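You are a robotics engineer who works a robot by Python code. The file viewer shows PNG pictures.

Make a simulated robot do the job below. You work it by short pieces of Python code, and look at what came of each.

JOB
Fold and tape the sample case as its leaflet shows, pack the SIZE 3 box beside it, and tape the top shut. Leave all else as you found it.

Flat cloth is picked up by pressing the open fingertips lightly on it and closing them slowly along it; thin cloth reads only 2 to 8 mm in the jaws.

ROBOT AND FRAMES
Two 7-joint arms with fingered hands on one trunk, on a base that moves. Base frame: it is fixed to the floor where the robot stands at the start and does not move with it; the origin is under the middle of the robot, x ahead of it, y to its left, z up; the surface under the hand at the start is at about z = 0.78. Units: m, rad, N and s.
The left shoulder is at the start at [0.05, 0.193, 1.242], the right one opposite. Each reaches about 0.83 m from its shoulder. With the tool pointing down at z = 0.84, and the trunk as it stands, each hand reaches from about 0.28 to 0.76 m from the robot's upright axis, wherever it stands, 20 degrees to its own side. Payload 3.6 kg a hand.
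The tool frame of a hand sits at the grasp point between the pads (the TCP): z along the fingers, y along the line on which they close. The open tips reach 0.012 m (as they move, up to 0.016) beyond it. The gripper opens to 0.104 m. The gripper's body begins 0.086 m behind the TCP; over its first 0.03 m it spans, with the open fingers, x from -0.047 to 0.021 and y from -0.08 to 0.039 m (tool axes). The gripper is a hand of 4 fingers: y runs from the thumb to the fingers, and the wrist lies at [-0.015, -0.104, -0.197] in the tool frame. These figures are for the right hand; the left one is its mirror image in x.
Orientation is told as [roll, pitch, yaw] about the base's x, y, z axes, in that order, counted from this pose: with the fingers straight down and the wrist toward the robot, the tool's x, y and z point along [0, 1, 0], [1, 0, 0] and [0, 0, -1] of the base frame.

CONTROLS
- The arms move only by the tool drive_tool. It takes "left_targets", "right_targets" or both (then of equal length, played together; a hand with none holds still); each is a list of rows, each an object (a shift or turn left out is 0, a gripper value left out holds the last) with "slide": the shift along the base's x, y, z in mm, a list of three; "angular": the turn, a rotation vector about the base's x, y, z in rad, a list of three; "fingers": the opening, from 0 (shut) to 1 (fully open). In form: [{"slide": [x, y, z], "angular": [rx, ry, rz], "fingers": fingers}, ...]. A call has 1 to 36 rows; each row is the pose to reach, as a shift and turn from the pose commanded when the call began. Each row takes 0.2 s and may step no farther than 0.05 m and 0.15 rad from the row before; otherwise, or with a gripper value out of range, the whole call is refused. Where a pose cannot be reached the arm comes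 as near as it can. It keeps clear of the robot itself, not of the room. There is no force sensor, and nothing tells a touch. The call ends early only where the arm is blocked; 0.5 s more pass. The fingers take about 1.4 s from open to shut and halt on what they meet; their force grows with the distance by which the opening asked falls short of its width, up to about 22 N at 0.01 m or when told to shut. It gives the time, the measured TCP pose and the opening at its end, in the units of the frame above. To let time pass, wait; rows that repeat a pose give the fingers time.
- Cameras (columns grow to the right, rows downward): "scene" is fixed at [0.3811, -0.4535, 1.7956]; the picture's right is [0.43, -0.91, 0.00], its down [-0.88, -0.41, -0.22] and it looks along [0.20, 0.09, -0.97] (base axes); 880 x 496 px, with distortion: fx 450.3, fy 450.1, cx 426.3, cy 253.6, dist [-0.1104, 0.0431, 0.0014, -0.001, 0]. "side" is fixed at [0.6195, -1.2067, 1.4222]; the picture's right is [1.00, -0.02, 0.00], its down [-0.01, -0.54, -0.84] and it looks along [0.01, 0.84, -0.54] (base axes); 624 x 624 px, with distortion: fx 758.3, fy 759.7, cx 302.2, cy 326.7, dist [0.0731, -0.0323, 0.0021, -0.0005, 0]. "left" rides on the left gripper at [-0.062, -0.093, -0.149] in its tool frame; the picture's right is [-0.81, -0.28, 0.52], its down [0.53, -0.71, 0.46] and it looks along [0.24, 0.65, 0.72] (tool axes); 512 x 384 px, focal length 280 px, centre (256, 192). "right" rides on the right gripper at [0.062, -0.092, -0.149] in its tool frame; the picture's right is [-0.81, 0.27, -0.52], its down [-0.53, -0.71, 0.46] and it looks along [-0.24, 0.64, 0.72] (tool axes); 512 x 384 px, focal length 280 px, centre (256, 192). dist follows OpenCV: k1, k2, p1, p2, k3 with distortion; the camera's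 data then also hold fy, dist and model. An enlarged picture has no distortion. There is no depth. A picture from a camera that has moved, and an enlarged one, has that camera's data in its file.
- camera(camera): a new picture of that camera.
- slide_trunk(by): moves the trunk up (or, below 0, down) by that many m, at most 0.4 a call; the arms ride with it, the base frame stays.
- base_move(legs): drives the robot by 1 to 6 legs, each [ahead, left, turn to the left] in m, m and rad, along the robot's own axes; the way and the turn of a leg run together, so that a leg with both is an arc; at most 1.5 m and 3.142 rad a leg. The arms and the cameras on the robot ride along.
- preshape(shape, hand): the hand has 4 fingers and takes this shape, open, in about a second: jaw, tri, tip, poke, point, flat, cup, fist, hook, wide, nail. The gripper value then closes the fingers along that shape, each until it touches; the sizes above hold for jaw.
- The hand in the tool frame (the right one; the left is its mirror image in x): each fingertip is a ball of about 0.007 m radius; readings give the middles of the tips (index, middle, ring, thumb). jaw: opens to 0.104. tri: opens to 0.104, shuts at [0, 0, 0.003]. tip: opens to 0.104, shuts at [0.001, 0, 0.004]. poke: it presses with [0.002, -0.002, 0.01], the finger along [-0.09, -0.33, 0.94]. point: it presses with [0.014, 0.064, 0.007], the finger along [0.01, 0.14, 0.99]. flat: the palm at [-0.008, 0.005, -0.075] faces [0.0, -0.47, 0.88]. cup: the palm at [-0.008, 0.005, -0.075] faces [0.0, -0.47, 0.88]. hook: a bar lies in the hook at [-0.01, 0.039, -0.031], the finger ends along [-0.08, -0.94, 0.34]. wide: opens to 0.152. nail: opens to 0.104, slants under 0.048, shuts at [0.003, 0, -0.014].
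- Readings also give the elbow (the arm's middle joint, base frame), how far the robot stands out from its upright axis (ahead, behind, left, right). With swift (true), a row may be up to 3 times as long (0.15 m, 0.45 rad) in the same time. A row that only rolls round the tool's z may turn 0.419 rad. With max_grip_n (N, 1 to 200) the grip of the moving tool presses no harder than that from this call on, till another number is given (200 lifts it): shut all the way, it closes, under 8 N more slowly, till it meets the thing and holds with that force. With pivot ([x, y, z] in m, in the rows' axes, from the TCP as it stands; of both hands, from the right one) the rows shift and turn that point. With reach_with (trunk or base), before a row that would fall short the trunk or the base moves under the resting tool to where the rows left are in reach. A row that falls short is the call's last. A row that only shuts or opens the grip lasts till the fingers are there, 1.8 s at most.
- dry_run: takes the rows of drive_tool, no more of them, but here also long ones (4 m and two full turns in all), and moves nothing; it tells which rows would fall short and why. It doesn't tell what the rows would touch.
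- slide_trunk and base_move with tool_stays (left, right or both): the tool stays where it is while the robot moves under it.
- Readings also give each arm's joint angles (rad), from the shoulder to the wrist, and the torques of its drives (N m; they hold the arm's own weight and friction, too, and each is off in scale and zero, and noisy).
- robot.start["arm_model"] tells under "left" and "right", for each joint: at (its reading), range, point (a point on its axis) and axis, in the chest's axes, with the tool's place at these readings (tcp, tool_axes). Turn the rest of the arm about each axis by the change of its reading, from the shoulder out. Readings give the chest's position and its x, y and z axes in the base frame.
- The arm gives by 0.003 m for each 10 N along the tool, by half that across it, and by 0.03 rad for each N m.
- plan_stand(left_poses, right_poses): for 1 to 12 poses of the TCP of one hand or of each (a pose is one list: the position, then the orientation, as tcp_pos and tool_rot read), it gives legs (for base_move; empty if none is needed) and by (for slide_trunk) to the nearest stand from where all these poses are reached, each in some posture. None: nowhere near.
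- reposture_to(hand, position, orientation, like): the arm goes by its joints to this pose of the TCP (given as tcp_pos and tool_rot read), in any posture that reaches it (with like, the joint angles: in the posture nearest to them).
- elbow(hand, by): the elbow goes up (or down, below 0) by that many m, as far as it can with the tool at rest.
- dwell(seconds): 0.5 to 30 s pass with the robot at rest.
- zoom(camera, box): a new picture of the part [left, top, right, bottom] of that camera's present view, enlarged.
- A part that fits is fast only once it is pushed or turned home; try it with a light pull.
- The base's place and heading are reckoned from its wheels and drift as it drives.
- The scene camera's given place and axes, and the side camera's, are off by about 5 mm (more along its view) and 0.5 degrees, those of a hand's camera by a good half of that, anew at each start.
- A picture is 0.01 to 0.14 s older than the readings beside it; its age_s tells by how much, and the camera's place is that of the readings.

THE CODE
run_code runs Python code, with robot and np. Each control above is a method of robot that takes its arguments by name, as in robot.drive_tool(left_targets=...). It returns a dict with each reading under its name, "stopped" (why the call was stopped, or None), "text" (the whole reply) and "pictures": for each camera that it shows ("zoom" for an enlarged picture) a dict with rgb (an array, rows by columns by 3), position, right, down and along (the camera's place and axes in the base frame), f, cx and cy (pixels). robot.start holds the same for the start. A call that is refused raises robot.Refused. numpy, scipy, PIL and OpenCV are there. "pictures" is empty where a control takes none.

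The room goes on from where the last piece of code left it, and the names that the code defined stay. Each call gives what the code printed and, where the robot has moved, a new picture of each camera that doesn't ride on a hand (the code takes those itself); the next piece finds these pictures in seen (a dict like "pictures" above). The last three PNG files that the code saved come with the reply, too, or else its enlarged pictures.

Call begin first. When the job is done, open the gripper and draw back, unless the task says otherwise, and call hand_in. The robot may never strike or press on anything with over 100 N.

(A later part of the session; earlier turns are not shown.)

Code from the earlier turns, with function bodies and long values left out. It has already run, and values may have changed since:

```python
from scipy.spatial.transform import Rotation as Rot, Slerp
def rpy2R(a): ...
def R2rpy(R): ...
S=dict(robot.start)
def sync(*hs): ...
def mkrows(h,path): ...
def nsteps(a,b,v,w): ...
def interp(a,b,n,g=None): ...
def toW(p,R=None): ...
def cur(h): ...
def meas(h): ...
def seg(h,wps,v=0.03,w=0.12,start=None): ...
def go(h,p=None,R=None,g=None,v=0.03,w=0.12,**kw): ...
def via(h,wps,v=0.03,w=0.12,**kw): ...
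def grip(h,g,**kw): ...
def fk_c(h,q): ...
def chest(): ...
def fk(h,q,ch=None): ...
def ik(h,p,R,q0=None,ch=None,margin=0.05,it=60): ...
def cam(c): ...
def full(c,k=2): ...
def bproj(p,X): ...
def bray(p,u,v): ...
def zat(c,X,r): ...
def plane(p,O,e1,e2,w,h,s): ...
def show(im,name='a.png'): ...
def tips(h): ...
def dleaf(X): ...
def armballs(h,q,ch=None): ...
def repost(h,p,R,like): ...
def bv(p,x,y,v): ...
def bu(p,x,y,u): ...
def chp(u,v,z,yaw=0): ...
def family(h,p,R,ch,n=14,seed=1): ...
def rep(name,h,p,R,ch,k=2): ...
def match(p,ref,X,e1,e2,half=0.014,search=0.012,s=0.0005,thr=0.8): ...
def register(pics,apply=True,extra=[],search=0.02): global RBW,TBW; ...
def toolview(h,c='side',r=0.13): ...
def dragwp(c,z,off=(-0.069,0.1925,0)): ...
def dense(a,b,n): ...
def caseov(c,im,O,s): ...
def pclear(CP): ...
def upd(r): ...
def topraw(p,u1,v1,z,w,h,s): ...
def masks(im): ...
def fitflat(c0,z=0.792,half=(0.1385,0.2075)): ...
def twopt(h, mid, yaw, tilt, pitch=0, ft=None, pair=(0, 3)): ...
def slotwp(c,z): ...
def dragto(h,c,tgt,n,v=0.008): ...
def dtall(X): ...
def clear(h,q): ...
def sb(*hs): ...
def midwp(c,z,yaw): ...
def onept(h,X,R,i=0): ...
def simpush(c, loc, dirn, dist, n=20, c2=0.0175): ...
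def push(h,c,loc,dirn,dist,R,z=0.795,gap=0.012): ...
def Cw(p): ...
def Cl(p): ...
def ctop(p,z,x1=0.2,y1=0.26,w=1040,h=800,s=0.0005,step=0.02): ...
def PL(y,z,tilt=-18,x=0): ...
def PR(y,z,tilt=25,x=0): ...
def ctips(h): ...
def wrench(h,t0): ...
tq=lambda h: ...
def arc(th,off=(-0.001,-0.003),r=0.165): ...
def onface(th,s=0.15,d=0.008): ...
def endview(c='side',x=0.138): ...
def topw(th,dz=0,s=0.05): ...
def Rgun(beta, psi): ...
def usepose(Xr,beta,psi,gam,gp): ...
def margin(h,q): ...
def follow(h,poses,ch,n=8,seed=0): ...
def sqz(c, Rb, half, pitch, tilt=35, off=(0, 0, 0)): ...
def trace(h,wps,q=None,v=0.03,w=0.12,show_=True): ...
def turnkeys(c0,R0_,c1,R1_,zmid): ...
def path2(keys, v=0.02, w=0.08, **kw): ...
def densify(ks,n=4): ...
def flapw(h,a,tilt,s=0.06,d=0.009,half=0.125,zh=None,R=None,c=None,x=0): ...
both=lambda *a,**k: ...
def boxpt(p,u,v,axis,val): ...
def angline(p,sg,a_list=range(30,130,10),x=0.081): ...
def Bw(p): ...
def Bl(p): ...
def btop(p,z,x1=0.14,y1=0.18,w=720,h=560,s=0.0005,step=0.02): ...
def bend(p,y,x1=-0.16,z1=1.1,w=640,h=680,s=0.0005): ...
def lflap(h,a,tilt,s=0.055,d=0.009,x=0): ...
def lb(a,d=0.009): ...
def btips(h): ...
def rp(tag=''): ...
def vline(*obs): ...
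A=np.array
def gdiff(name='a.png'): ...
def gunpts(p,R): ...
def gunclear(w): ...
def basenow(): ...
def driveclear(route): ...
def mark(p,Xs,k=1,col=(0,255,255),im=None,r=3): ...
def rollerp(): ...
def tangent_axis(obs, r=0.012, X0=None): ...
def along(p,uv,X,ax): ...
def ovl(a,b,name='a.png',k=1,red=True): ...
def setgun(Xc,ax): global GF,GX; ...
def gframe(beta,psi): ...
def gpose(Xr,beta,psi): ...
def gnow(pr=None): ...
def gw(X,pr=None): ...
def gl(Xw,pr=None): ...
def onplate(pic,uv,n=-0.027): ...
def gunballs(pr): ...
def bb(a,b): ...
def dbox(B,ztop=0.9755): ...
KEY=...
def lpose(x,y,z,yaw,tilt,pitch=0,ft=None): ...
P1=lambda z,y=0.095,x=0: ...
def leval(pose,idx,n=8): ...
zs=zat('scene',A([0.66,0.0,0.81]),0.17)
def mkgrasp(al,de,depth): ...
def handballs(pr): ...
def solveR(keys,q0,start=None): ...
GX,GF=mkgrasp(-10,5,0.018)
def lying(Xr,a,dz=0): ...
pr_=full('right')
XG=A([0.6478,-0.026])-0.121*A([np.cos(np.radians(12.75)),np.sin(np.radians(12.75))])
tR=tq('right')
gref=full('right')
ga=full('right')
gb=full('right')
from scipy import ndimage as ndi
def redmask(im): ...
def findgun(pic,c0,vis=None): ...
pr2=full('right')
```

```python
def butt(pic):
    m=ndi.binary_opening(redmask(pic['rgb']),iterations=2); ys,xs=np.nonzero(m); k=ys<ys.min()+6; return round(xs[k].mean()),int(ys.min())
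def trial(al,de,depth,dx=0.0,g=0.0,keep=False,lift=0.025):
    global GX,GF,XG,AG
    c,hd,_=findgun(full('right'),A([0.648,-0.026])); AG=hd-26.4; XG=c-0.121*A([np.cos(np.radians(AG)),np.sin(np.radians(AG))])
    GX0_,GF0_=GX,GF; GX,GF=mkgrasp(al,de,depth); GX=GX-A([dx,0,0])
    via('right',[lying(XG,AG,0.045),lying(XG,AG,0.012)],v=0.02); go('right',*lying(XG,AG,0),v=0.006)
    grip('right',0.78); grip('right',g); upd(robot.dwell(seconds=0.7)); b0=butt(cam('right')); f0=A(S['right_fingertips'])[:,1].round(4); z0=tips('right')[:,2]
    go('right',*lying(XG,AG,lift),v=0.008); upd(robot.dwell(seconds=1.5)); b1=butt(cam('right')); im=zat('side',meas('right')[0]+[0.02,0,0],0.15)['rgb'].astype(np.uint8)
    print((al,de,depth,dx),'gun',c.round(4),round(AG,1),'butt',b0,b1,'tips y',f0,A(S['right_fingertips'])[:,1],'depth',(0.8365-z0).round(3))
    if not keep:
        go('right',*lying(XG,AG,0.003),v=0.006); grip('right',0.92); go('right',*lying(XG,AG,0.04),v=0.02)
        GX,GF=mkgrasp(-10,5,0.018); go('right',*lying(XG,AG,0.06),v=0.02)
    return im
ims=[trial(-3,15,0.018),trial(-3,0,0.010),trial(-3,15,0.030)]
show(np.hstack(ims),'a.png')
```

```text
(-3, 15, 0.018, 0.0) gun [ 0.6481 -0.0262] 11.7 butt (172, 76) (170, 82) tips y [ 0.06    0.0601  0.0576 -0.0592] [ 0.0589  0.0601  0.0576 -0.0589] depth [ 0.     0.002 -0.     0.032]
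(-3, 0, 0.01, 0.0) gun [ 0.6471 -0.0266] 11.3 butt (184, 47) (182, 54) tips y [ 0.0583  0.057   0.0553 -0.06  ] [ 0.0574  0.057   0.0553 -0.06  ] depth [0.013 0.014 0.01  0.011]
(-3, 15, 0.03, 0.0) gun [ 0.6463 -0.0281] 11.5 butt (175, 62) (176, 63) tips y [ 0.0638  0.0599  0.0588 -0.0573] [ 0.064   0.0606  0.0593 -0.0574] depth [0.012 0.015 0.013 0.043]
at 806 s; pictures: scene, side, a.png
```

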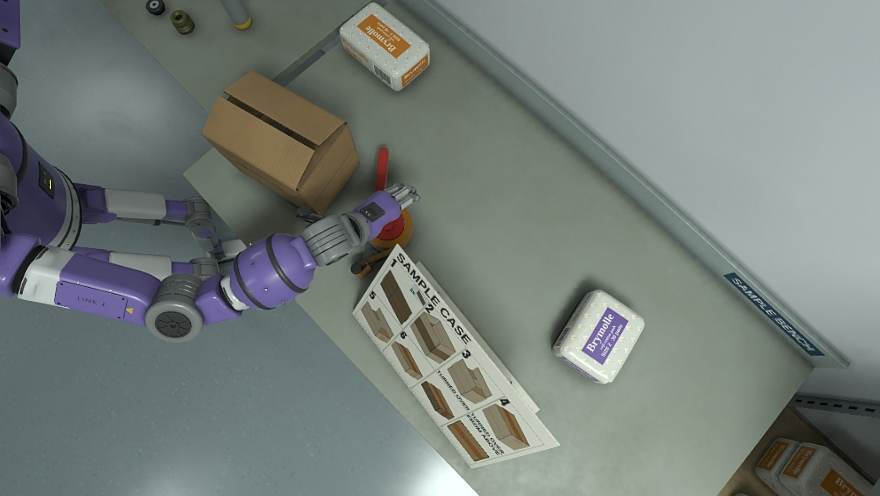

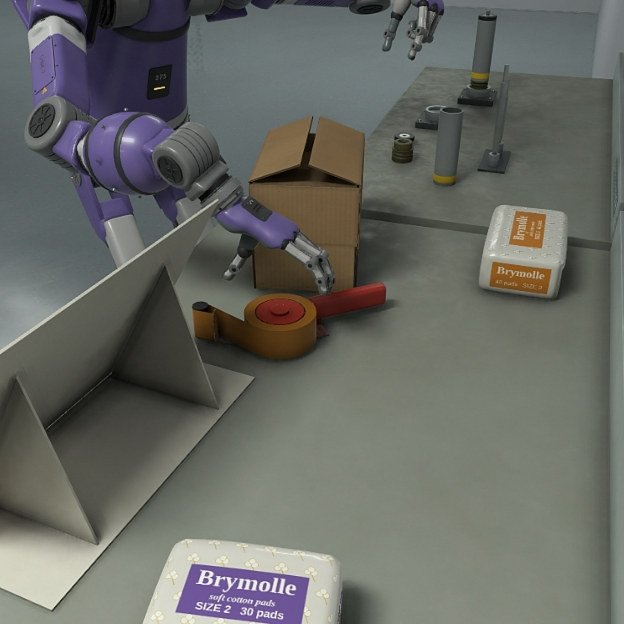

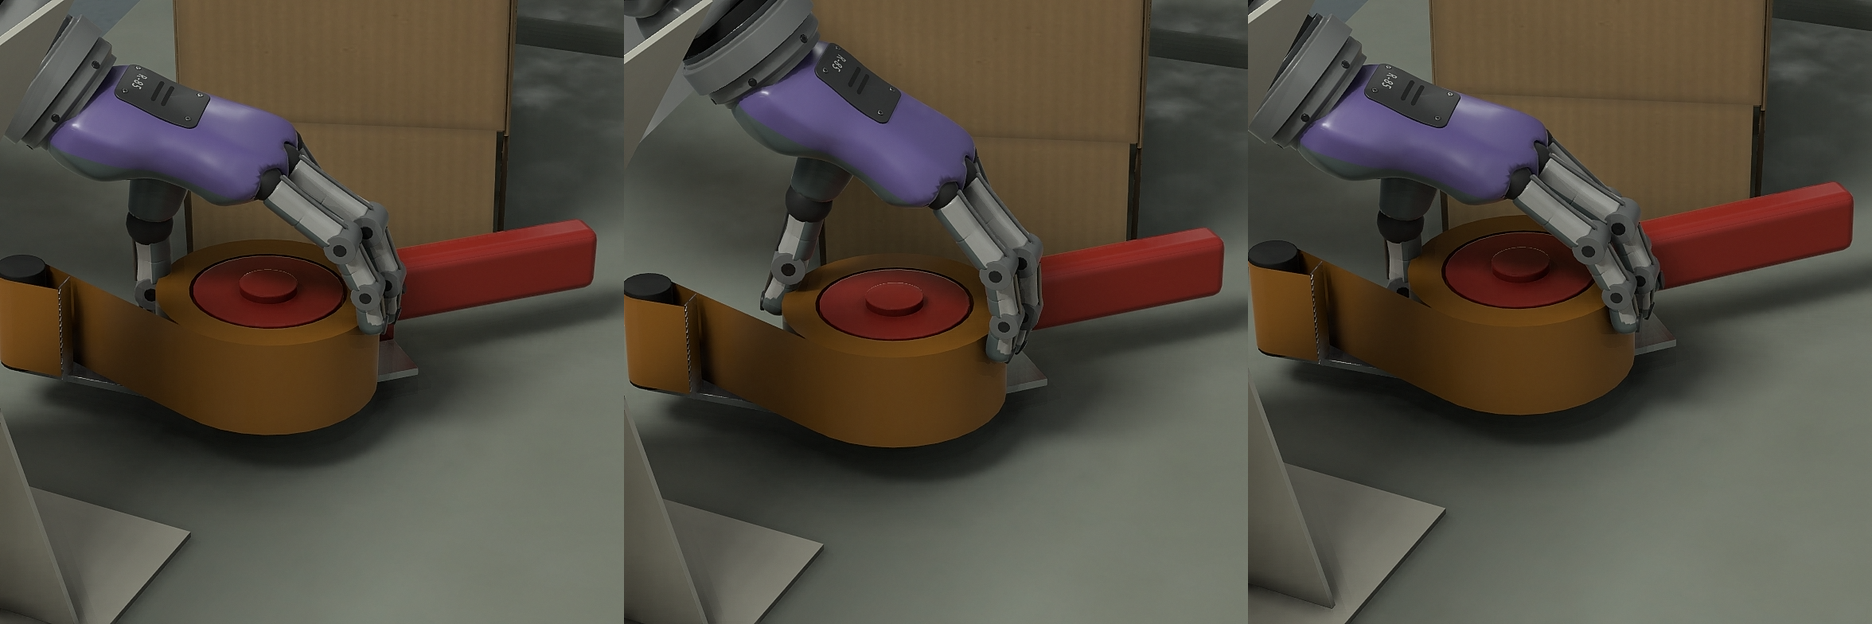

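```python
HP=A([[0,-0.06,0,0.009],[0.003,-0.052,-0.022,0.011],[0.006,-0.043,-0.055,0.014],[0.008,-0.03,-0.08,0.018],[-0.03,-0.05,-0.117,0.017],[0.0,-0.05,-0.117,0.017],[-0.015,-0.062,-0.145,0.042],[-0.032,0.0,-0.092,0.015],[-0.028,0.056,0,0.009],[-0.032,0.06,-0.04,0.011],[0.062,-0.092,-0.149,0.025]])
for v_ in ((-3,0,0.012),(-3,5,0.016),(-3,8,0.022),(-3,15,0.03)):
    GX,GF=mkgrasp(*v_); print(v_,[dbox(handballs(gpose(Bw([0,y,z]),b,103)))[0] for y,z,b in KEY])
GX,GF=mkgrasp(-10,5,0.018)
ims=[trial(-3,5,0.016),trial(-3,8,0.022)]
show(np.hstack(ims),'a.png')
```

```text
(-3, 0, 0.012) [0.047, 0.026, 0.053, 0.057, 0.057, 0.055, 0.053, 0.057, 0.051, 0.028, 0.017, 0.013]
(-3, 5, 0.016) [0.035, 0.026, 0.038, 0.041, 0.041, 0.039, 0.037, 0.041, 0.035, 0.017, 0.015, 0.012]
(-3, 8, 0.022) [0.024, 0.019, 0.026, 0.029, 0.027, 0.025, 0.025, 0.029, 0.023, 0.008, 0.006, 0.006]
(-3, 15, 0.03) [0.001, -0.001, 0.002, 0.005, 0.001, 0.001, 0.001, 0.005, -0.001, -0.009, -0.011, -0.01]
(-3, 5, 0.016, 0.0) gun [ 0.6472 -0.0266] 11.5 butt (182, 52) (182, 55) tips y [ 0.0615  0.0598  0.058  -0.0585] [ 0.0615  0.0598  0.0572 -0.0571] depth [0.012 0.015 0.012 0.024]
(-3, 8, 0.022, 0.0) gun [ 0.6493 -0.0287] 11.7 butt (180, 53) (177, 62) tips y [ 0.0621  0.0578  0.0549 -0.0587] [ 0.0642  0.058   0.0549 -0.059 ] depth [0.013 0.017 0.014 0.031]
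at 832 s; pictures: scene, side, a.png
```

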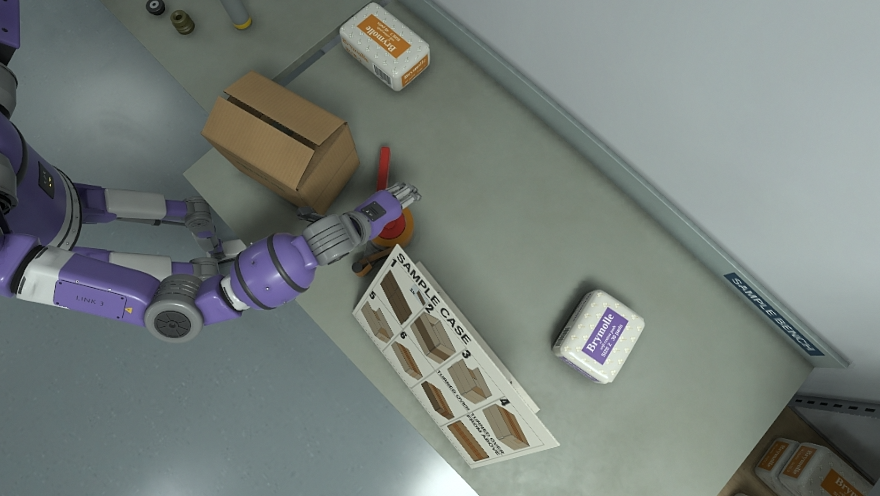

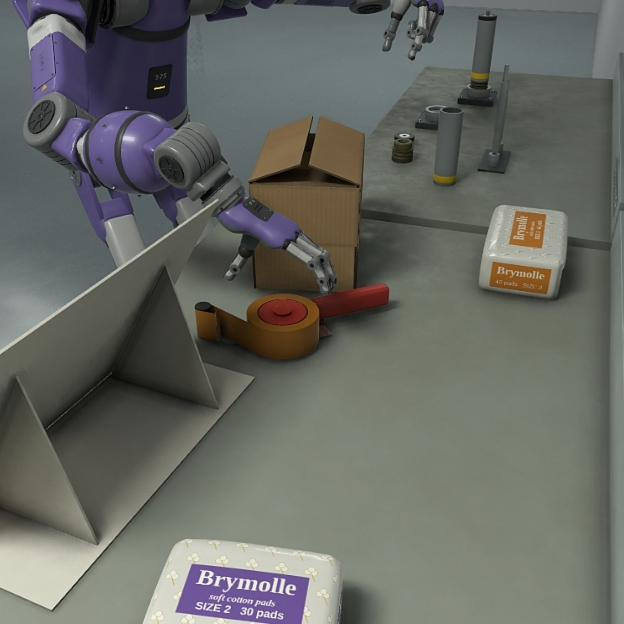

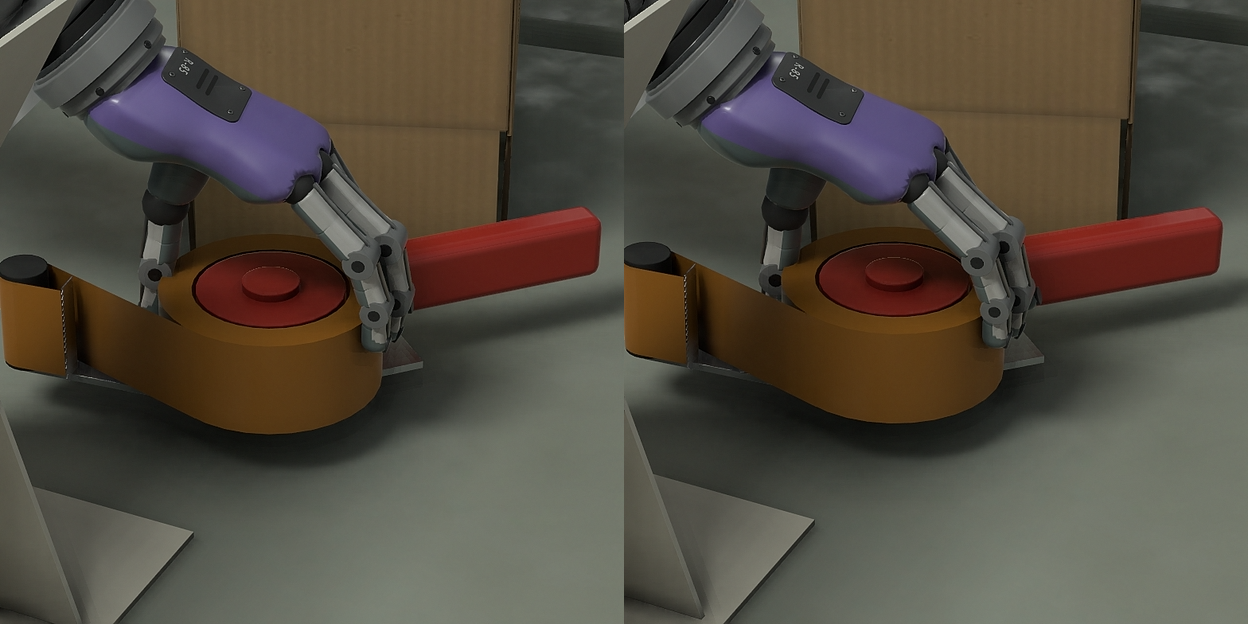

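```python
im=trial(-3,5,0.016,keep=True)
def gcheck(w,q=None):
    q=A(S['right_joint angles'] if q is None else q); a=cur('right'); Lb=armballs('left',S['left_joint angles'])
    for b in w:
        m=[9]*6; e_=0
        for p,R,_ in interp(a,b,max(4,nsteps(a,b,0.02,0.08))):
            q,e=ik('right',p,R,q,margin=0.03); e_=max(e_,e); G=gunballs((p,R)); Ar=np.vstack([armballs('right',q)[:10],handballs((p,R))])
            m=np.minimum(m,[(dleaf(G[:,:3])-G[:,3]).min(),dbox(G,1.003)[0],(G[:,2]-G[:,3]).min()-0.7805,clear('right',q),dbox(Ar,1.003)[0],bb(np.vstack([G,Ar]),Lb)[0]])
        a=b; print(q.round(2),round(e_,3),'gun:leaf,box,bench arm:leaf,box left',np.round(m,3))
up=gpose(Bw([0,-0.205,0.93]),95,103); c0=cur('right')
mid=interp(c0,up,2)[0]
w=[(c0[0]+[0,0.0,0.035],c0[1]),(mid[0]+[0,-0.005,0.02],mid[1]),up]; gcheck(w)
```

```text
(-3, 5, 0.016, 0.0) gun [ 0.6522 -0.0274] 11.2 butt (181, 57) (178, 74) tips y [ 0.0613  0.0572  0.0539 -0.0599] [ 0.0578  0.0564  0.0539 -0.0592] depth [0.011 0.012 0.01  0.021]
[ 1.44  0.46 -0.61  0.99  1.13 -1.1  -0.57] 0.0 gun:leaf,box,bench arm:leaf,box left [0.056 0.04  0.033 0.027 0.055 0.275]
[ 1.    0.48 -0.17  1.38  1.66 -0.73 -0.98] 0.0 gun:leaf,box,bench arm:leaf,box left [0.059 0.021 0.061 0.033 0.059 0.275]
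[ 0.94  0.01  0.27  1.25  2.24 -1.   -1.75] 0.0 gun:leaf,box,bench arm:leaf,box left [0.102 0.043 0.076 0.06  0.036 0.275]
at 839 s; pictures: scene, side, 1077_zoom.png, 1078_zoom.png, 1089_zoom.png
```

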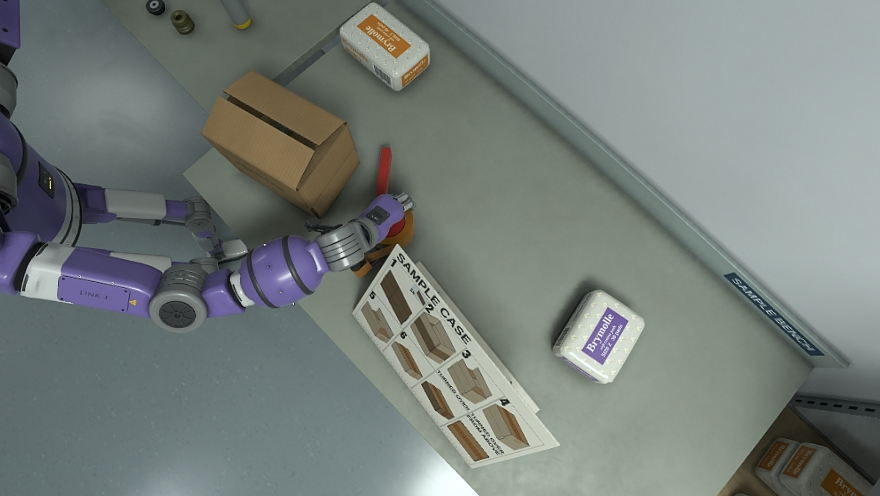

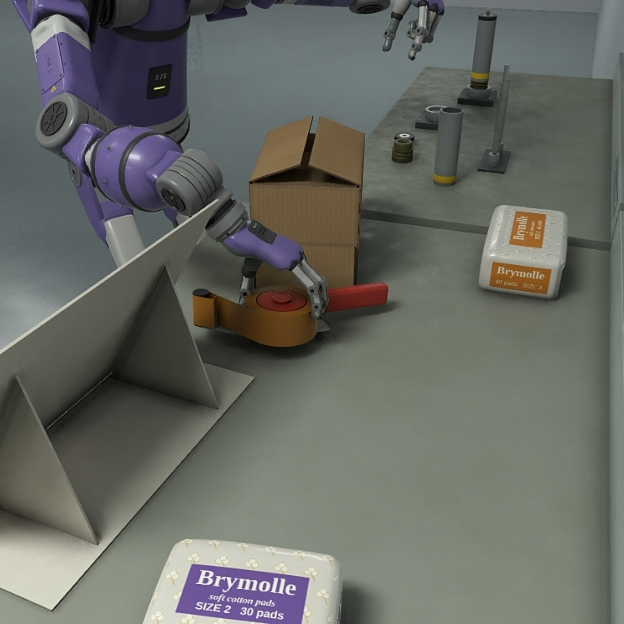

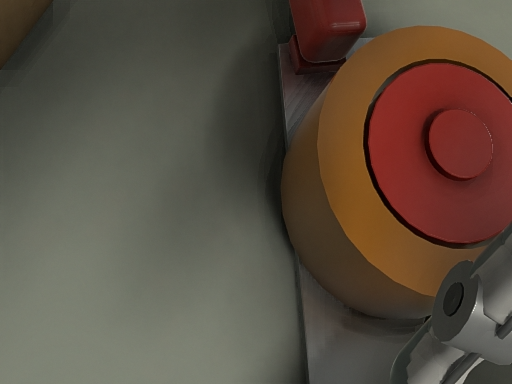

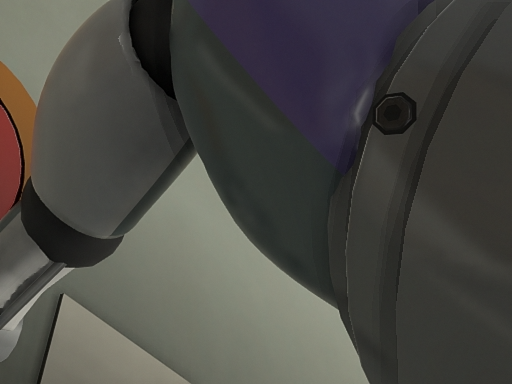

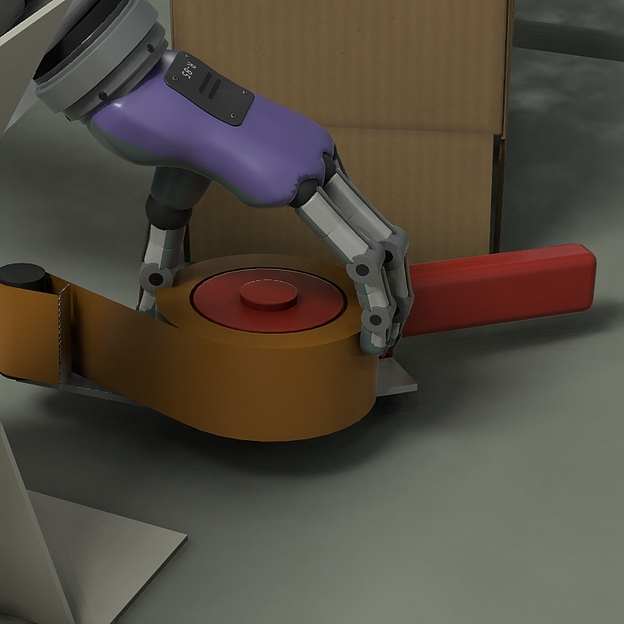

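```python
def putdown():
    global GX,GF
    go('right',*lying(XG,AG,0.003),v=0.006); grip('right',0.92); go('right',*lying(XG,AG,0.04),v=0.02)
    GX,GF=mkgrasp(-10,5,0.018); go('right',*lying(XG,AG,0.06),v=0.02)
def trial(al,de,depth,dx=0.0,g=0.0,lift=0.025,c0=(0.648,-0.026),hoff=26.4):
    global GX,GF,XG,AG
    c,hd,_=findgun(full('right'),A(c0)); AG=hd-hoff; XG=c-0.121*A([np.cos(np.radians(AG)),np.sin(np.radians(AG))])
    GX,GF=mkgrasp(al,de,depth); GX=GX-A([dx,0,0])
    via('right',[lying(XG,AG,0.045),lying(XG,AG,0.012)],v=0.02); go('right',*lying(XG,AG,0),v=0.006)
    grip('right',0.78); grip('right',g); upd(robot.dwell(seconds=1.5)); b0=butt(cam('right')); f0=A(S['right_fingertips'])[:,1].round(4); z0=tips('right')[:,2]
    go('right',*lying(XG,AG,lift),v=0.008); upd(robot.dwell(seconds=1.5)); b1=butt(cam('right'))
    print((al,de,depth,dx),'gun',c.round(4),round(AG,1),'butt',b0,b1,'tips y',f0,A(S['right_fingertips'])[:,1],'depth',(0.8365-z0).round(3))
    return b1[1]-b0[1]
for i in range(4):
    putdown()
    if trial(-3,5,0.019)<=4: break
def jpath(h,q1,n=12,q0=None):
    q0=A(S[h+'_joint angles'] if q0 is None else q0); return [q0+(q1-q0)*t for t in np.linspace(0,1,n+1)[1:]]
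qa,e=ik('right',*lying(XG,AG,0.07)); up=gpose(Bw([0,-0.205,0.93]),95,103)
qb,e=ik('right',*up,A([0.87,0.45,-0.67,1.3,0.65,0.7,0.4])); print(qa.round(2),qb.round(2),e)
for q in jpath('right',qb,10,qa):
    p,R,_=fk('right',q); G=gunballs((p,R)); Ar=np.vstack([armballs('right',q)[:10],handballs((p,R))])
    print(p.round(3),np.round([(dleaf(G[:,:3])-G[:,3]).min(),dbox(G,1.003)[0],(G[:,2]-G[:,3]).min()-0.7805,clear('right',q),dbox(Ar,1.003)[0]],3))
show(cam('right'),'a.png')
```

```text
(-3, 5, 0.019, 0.0) gun [ 0.6507 -0.0287] 10.4 butt (185, 51) (184, 52) tips y [ 0.0619  0.0591  0.058  -0.0585] [ 0.0601  0.0591  0.0558 -0.0583] depth [0.015 0.019 0.015 0.028]
[ 1.44  0.46 -0.59  1.01  1.11 -1.12 -0.54] [ 1.1   0.59 -0.75  1.23  0.53  0.87  0.58] 7.026990763159592e-06
[ 0.671 -0.044  0.888] [0.059 0.093 0.058 0.027 0.055]
[ 0.689 -0.06   0.896] [0.069 0.133 0.051 0.024 0.055]
[ 0.702 -0.073  0.909] [0.082 0.156 0.047 0.023 0.056]
[ 0.712 -0.078  0.927] [0.095 0.161 0.049 0.025 0.055]
[ 0.717 -0.076  0.948] [0.108 0.162 0.057 0.029 0.05 ]
[ 0.717 -0.067  0.972] [0.108 0.154 0.069 0.033 0.043]
[ 0.711 -0.049  0.996] [0.099 0.136 0.085 0.041 0.032]
[ 0.698 -0.024  1.018] [0.094 0.109 0.103 0.054 0.022]
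[0.677 0.006 1.037] [0.1   0.078 0.121 0.07  0.02 ]
[0.649 0.04  1.051] [0.119 0.048 0.137 0.08  0.033]
at 852 s; pictures: scene, side, a.png
```

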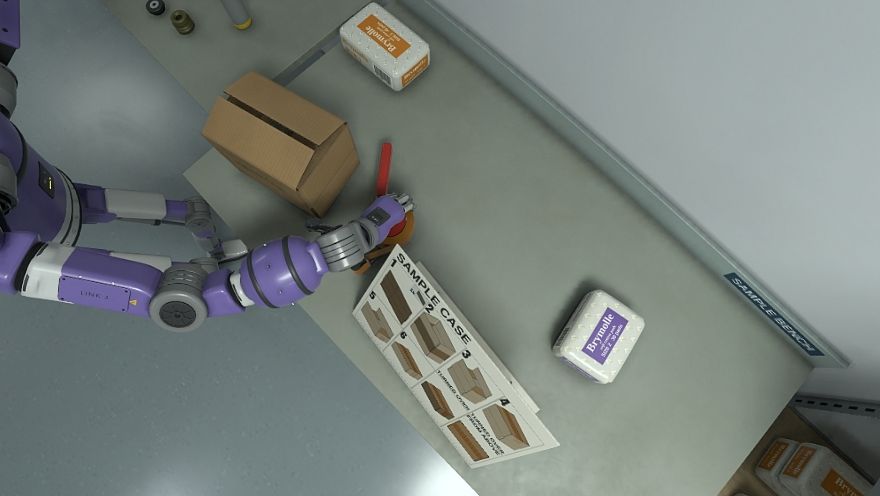

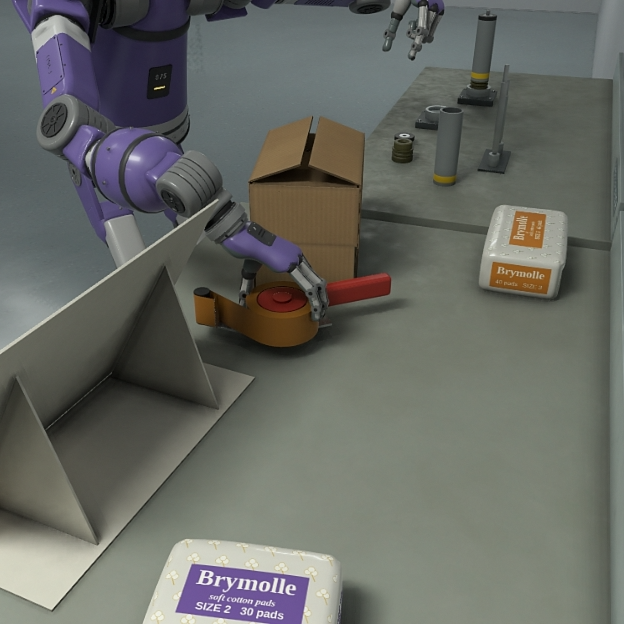

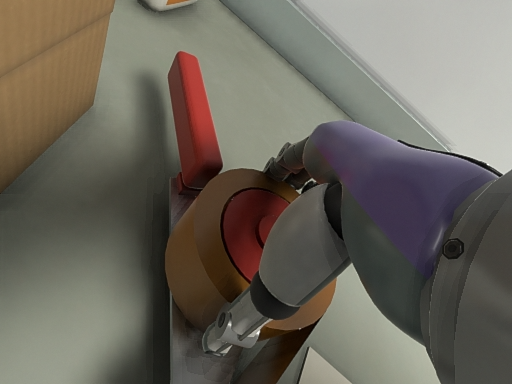

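```python
gref=full('right')
pa=lying(XG+[-0.01,0.015],AG,0.11); qa,e=ik('right',*pa); up=gpose(Bw([0.0,-0.215,1.03]),92,103)
qb,e=ik('right',*up,A([1.1,0.6,-0.65,1.5,0.6,0.6,0.4])); print(qa.round(2),qb.round(2),e)
w=[pa]+[fk('right',q)[:2] for q in jpath('right',qb,10,qa)]; w[-1]=up
gcheck(w)
print(robot.dry_run(right_targets=mkrows('right',seg('right',w,0.04,0.14)))['text'][:600])
```

```text
[ 1.44  0.52 -0.59  1.19  1.1  -1.2  -0.41] [ 1.2   0.69 -0.71  1.43  0.59  0.65  0.57] 8.123863531235735e-05
[ 1.44  0.52 -0.59  1.19  1.1  -1.2  -0.41] 0.0 gun:leaf,box,bench arm:leaf,box left [0.06  0.025 0.041 0.03  0.051 0.275]
[ 1.4   0.51 -0.55  1.21  1.02 -1.04 -0.33] 0.0 gun:leaf,box,bench arm:leaf,box left [0.068 0.037 0.105 0.048 0.062 0.275]
[ 1.35  0.5  -0.51  1.24  0.94 -0.88 -0.26] 0.0 gun:leaf,box,bench arm:leaf,box left [0.068 0.08  0.105 0.041 0.059 0.275]
[ 1.31  0.49 -0.46  1.26  0.89 -0.73 -0.22] 0.0 gun:leaf,box,bench arm:leaf,box left [0.07  0.114 0.106 0.036 0.058 0.275]
[ 1.26  0.47 -0.4   1.29  0.87 -0.58 -0.21] 0.0 gun:leaf,box,bench arm:leaf,box left [0.075 0.134 0.111 0.036 0.058 0.275]
[ 1.22  0.46 -0.37  1.31  0.94 -0.42 -0.26] 0.0 gun:leaf,box,bench arm:leaf,box left [0.083 0.142 0.121 0.037 0.057 0.275]
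[ 1.21  0.5  -0.42  1.34  1.17 -0.22 -0.38] 0.0 gun:leaf,box,bench arm:leaf,box left [0.084 0.143 0.137 0.042 0.055 0.275]
[ 1.14  0.43 -0.29  1.36  1.8  -0.22 -1.07] 0.0 gun:leaf,box,bench arm:leaf,box left [0.086 0.138 0.156 0.051 0.051 0.275]
[ 1.08  0.26 -0.05  1.39  1.97 -0.42 -1.38] 0.0 gun:leaf,box,bench arm:leaf,box left [0.093 0.124 0.177 0.064 0.049 0.275]
[ 1.05  0.17  0.07  1.41  2.1  -0.6  -1.52] 0.0 gun:leaf,box,bench arm:leaf,box left [0.107 0.103 0.2   0.08  0.048 0.275]
[ 1.02  0.12  0.14  1.43  2.22 -0.77 -1.57] 0.0 gun:leaf,box,bench arm:leaf,box left [0.127 0.081 0.222 0.095 0.049 0.275]
every row is in reach
right fingertips at the last pose, as now bent (base frame): [[0.613, -0.191, 1.21], [0.614, -0.208, 1.208], [0.609, -0.224, 1.203], [0.624, -0.188, 1.092]]
at 852 s; pictures: scene, side, 1113_zoom.png, 1114_zoom.png, 1115_zoom.png
```

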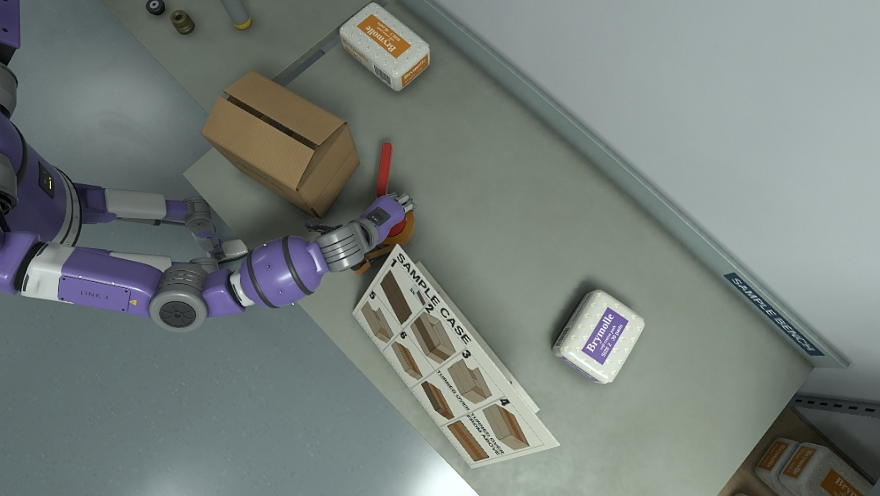

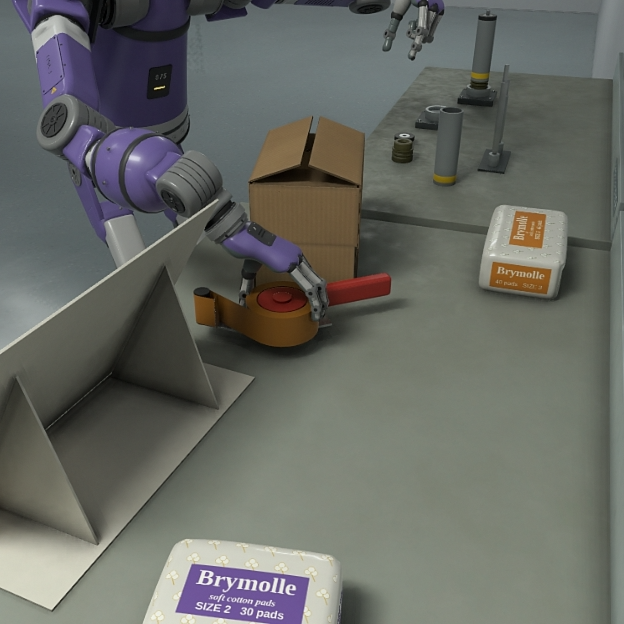

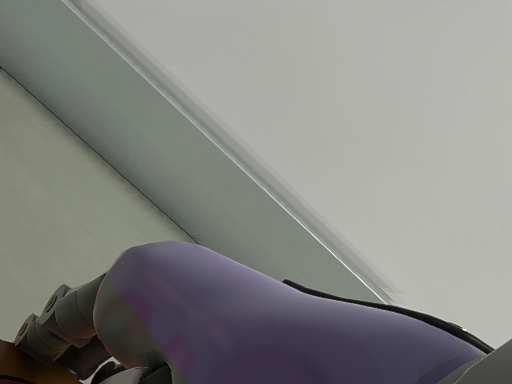

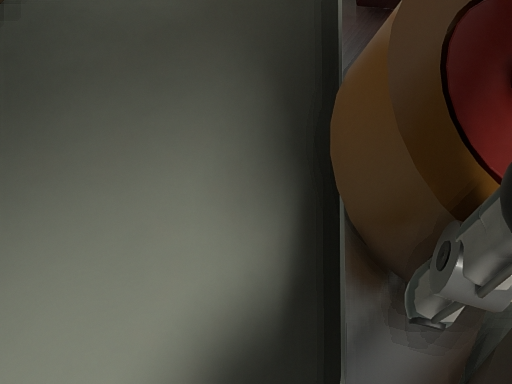

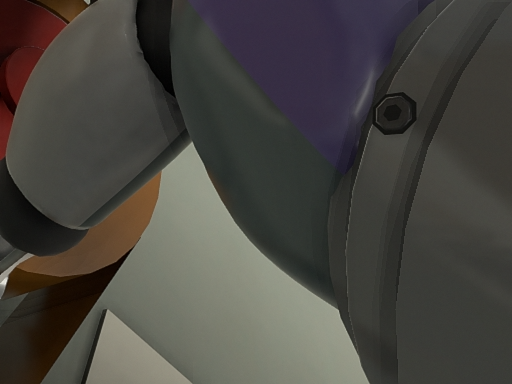

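```python
go('right',*pa,v=0.02); sb('right')
qb,e=ik('right',*up,A([1.1,0.6,-0.65,1.5,0.6,0.6,0.4])); mm=[]
for q in jpath('right',qb,12):
    p,R,_=fk('right',q); G=gunballs((p,R)); Ar=np.vstack([armballs('right',q)[:10],handballs((p,R))])
    mm.append([(dleaf(G[:,:3])-G[:,3]).min(),dbox(G,1.003)[0],(G[:,2]-G[:,3]).min()-0.7805,clear('right',q),dbox(Ar,1.003)[0]])
print(np.min(mm,0).round(3),butt(cam('right')))
if np.min(mm)>0.025:
    repost('right',*up,qb); upd(robot.dwell(seconds=1)); sync('right'); sb('right'); print(gnow(),butt(cam('right')))
ovl(gref,full('right'),'a.png'); show(zat('side',gw([0.1,0,0]),0.16),'b.png')
```

```text
right p [ 0.6402 -0.0094  0.9278] err mm [ 0.1 -0.6  0.3] rot err [ 0.2 -0.1 -0.2] open 0.0994 q [1.442, 0.529, -0.611, 1.19, 1.112, -1.19, -0.401] el [0.254 0.052 1.045]
t 853.5 base [0.167 0.501] -31.7 chest [0.21  0.477 1.193] bow 26.8 trunk [-0.416, 0.12]
clearance L,R 0.226 0.057
[0.069 0.065 0.104 0.036 0.048] (183, 51)
Traceback (most recent call last):
  File "code144", line 8, in <module>
    repost('right',*up,qb); upd(robot.dwell(seconds=1)); sync('right'); sb('right'); print(gnow(),butt(cam('right')))
    ~~~~~~^^^^^^^^^^^^^^^^
  File "code25", line 28, in repost
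    pw,Rw=toW(p,R); r=upd(robot.reposture_to(hand=h,position=[float(x) for x in pw],orientation=[float(x) for x in R2rpy(Rw)],like=[float(x) for x in like])); sync(h); print('repost',r['stopped'])
                          ~~~~~~~~~~~~~~~~~~^^^^^^^^^^^^^^^^^^^^^^^^^^^^^^^^^^^^^^^^^^^^^^^^^^^^^^^^^^^^^^^^^^^^^^^^^^^^^^^^^^^^^^^^^^^^^^^^^^^^^^^^^^^^^^^^
Refused: it found no way there; nothing moved
at 854 s; pictures: scene, side
```

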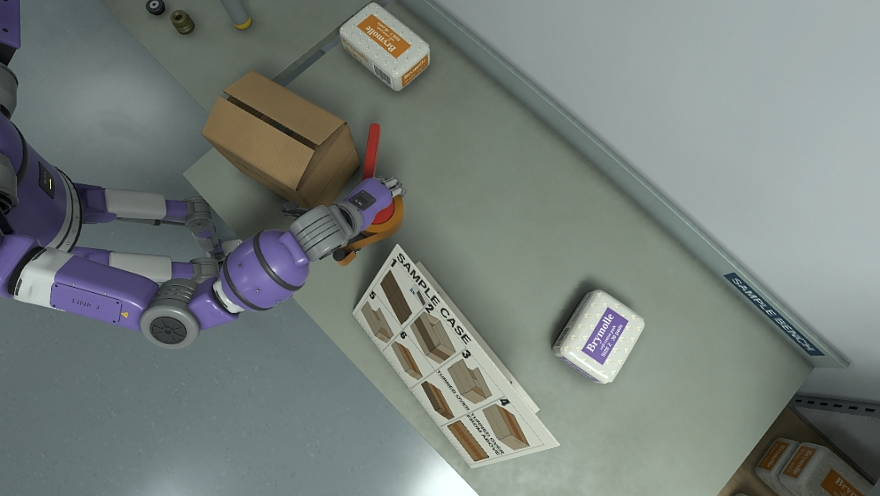

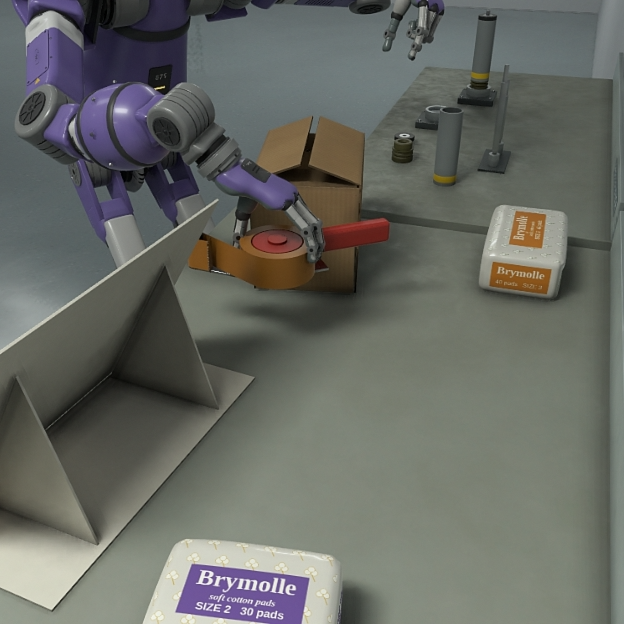

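```python
pw,Rw=toW(*up); print('rpy roundtrip',np.abs(rpy2R(R2rpy(Rw))-Rw).max())
def jstep(h,q1,n=None,chk=None):
    q0=A(S[h+'_joint angles']); p0,R0_,_=fk(h,q0); pc,Rc=cur(h); dp=pc-p0; dR=Rc@R0_.T
    n=n or max(2,int(np.ceil(np.abs(q1-q0).max()/0.07))); w=[]
    for q in jpath(h,q1,n):
        p,R,_=fk(h,q); w.append((p+dp,dR@R))
    via(h,w,v=0.04,w=0.13); print(np.round(S[h+'_joint angles'],2),meas(h)[0].round(3),clear(h,S[h+'_joint angles']))
q0=A(S['right_joint angles'])
for t,q6 in ((0.3,-0.65),(0.5,-0.22)):
    q=q0+(qb-q0)*t; q[5]=q6; jstep('right',q)
print(butt(cam('right')))
```

```text
rpy roundtrip 6.106226635438361e-16
[ 1.31  0.5  -0.48  1.26  0.9  -0.74 -0.2 ] [ 0.697 -0.05   0.97 ] 0.038
[ 1.23  0.48 -0.4   1.31  1.   -0.34 -0.28] [ 0.716 -0.058  1.037] 0.041
(182, 55)
at 858 s; pictures: scene, side
```

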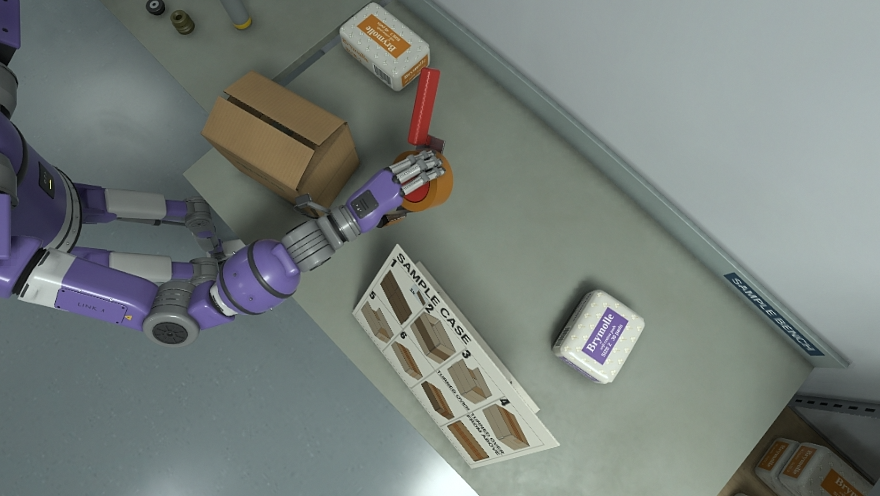

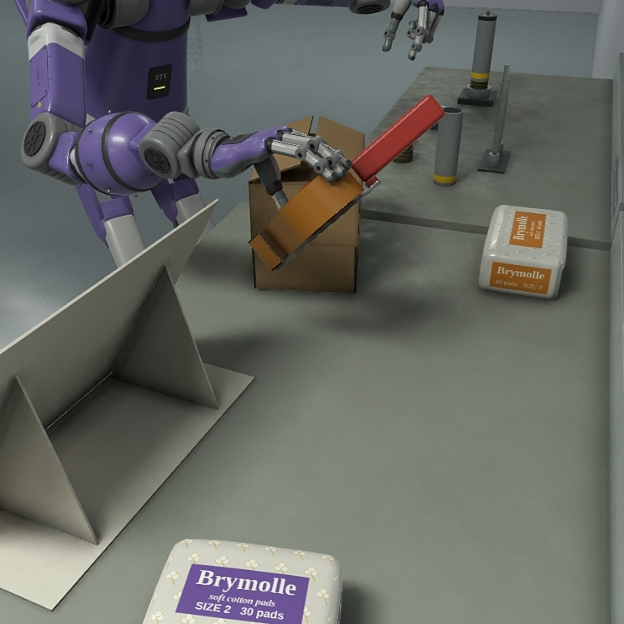

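```python
def simpath(h,w,q=None,v=0.02,wv=0.03):
    q=A(S[h+'_joint angles'] if q is None else q); a=fk(h,q)[:2]; st_=0
    for b in w:
        for p,R,_ in interp(a,b,nsteps(a,b,v,wv)):
            q1,e=ik(h,p,R,q,margin=0.03); st_=max(st_,np.abs(q1-q).max()); q=q1
        a=b
    return q,st_
def cross(h,q6):
    q0=A(S[h+'_joint angles']); best=[]
    for d5 in np.arange(-0.8,0.81,0.1):
        q1=q0.copy(); q1[5]=q6; qs=[q0+(q1-q0)*t for t in np.linspace(0,1,11)[1:]]; w=[]
        for t,q in zip(np.linspace(0,1,11)[1:],qs):
            p,R,_=fk(h,q); _,_,pts=fk(h,q); ax=np.cross(*(lambda a:(a[4],a[5]))(fk_c(h,q)[3])); ax=chest()[1]@ax
            D=Rot.from_rotvec(ax*d5*0.15*t).as_matrix(); w.append((pts[5]+D@(p-pts[5]),D@R))
        qe,st_=simpath(h,w); best.append((st_+5*(qe[5]*q6<0),round(d5,1),qe.round(2),w))
    best.sort(key=lambda x:x[0]); print([(round(b[0],2),b[1],b[2][4:]) for b in best[:5]]); return best[0][3]
w=cross('right',0.3); gcheck([w[4],w[-1]])
p0,R0_,_=fk('right',S['right_joint angles']); pc,Rc=cur('right'); w=[(p+pc-p0,Rc@R0_.T@R) for p,R in w]
via('right',w,v=0.04,w=0.13); sb('right'); print(butt(cam('right')))
```

```text
[(np.float64(0.02), np.float64(0.8), array([ 0.83,  0.16, -0.33])), (np.float64(0.02), np.float64(0.7), array([ 0.86,  0.18, -0.33])), (np.float64(0.02), np.float64(0.6), array([ 0.88,  0.2 , -0.33])), (np.float64(0.02), np.float64(0.5), array([ 0.91,  0.21, -0.32])), (np.float64(0.02), np.float64(0.4), array([ 0.93,  0.23, -0.32]))]
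[ 1.2   0.39 -0.26  1.31  0.87 -0.1  -0.28] 0.0 gun:leaf,box,bench arm:leaf,box left [0.069 0.155 0.15  0.041 0.063 0.275]
[ 1.18  0.32 -0.15  1.31  0.81  0.16 -0.32] 0.0 gun:leaf,box,bench arm:leaf,box left [0.045 0.188 0.199 0.049 0.081 0.275]
right p [ 0.6785 -0.1227  1.1599] err mm [-0.5 -2.4 -1.2] rot err [ 0.1 -0.2  0. ] open 0.1061 q [1.182, 0.328, -0.159, 1.314, 0.829, 0.161, -0.323] el [0.256 0.109 0.978]
t 859.9 base [0.167 0.501] -31.7 chest [0.21  0.477 1.193] bow 26.8 trunk [-0.416, 0.12]
clearance L,R 0.226 0.065
(181, 60)
at 860 s; pictures: scene, side
```

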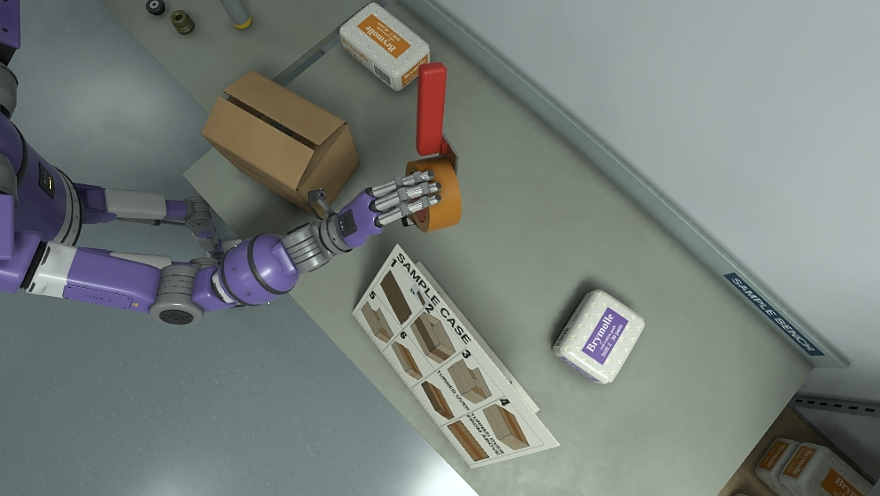

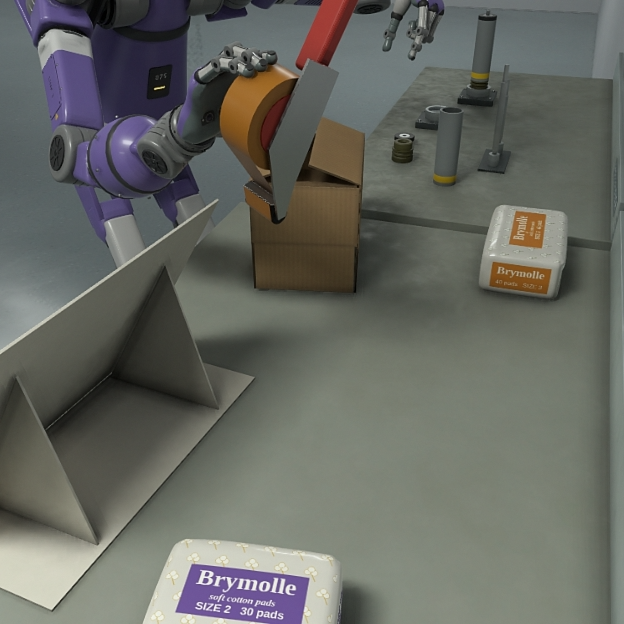

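```python
show(zat('side',gw([0.1,0,0]),0.14),'b.png')
c0=cur('right'); up=gpose(Bw([0.0,-0.205,1.0]),88,103); print(simpath('right',[up])); gcheck([up])
qe,st_=simpath('right',[up])
if qe[5]>0.2 and st_<0.1:
    go('right',*up,v=0.025,w=0.08); upd(robot.dwell(seconds=1)); sb('right'); print(gnow(),butt(cam('right')))
ovl(gref,full('right'),'a.png')
```

```text
(array([ 1.2128,  0.7181, -0.8405,  1.4201,  0.6647,  0.7708,  0.4464]), np.float64(0.03619997512047421))
[ 1.22  0.72 -0.85  1.42  0.67  0.77  0.44] 0.0 gun:leaf,box,bench arm:leaf,box left [0.05  0.064 0.207 0.068 0.035 0.275]
right p [0.6448 0.055  1.1202] err mm [-1.2  0.1 -0.8] rot err [ 0.1  0.  -0.1] open 0.0993 q [1.203, 0.714, -0.826, 1.421, 0.651, 0.766, 0.454] el [0.181 0.048 1.012]
t 863.5 base [0.167 0.501] -31.7 chest [0.21  0.477 1.193] bow 26.8 trunk [-0.416, 0.12]
clearance L,R 0.226 0.102
(array([-0.0011, -0.2043,  0.9992]), 'beta', np.float64(88.1), 'axis y,z deg', array([-0.1,  0. ])) (184, 56)
at 864 s; pictures: scene, side, b.png, a.png
```

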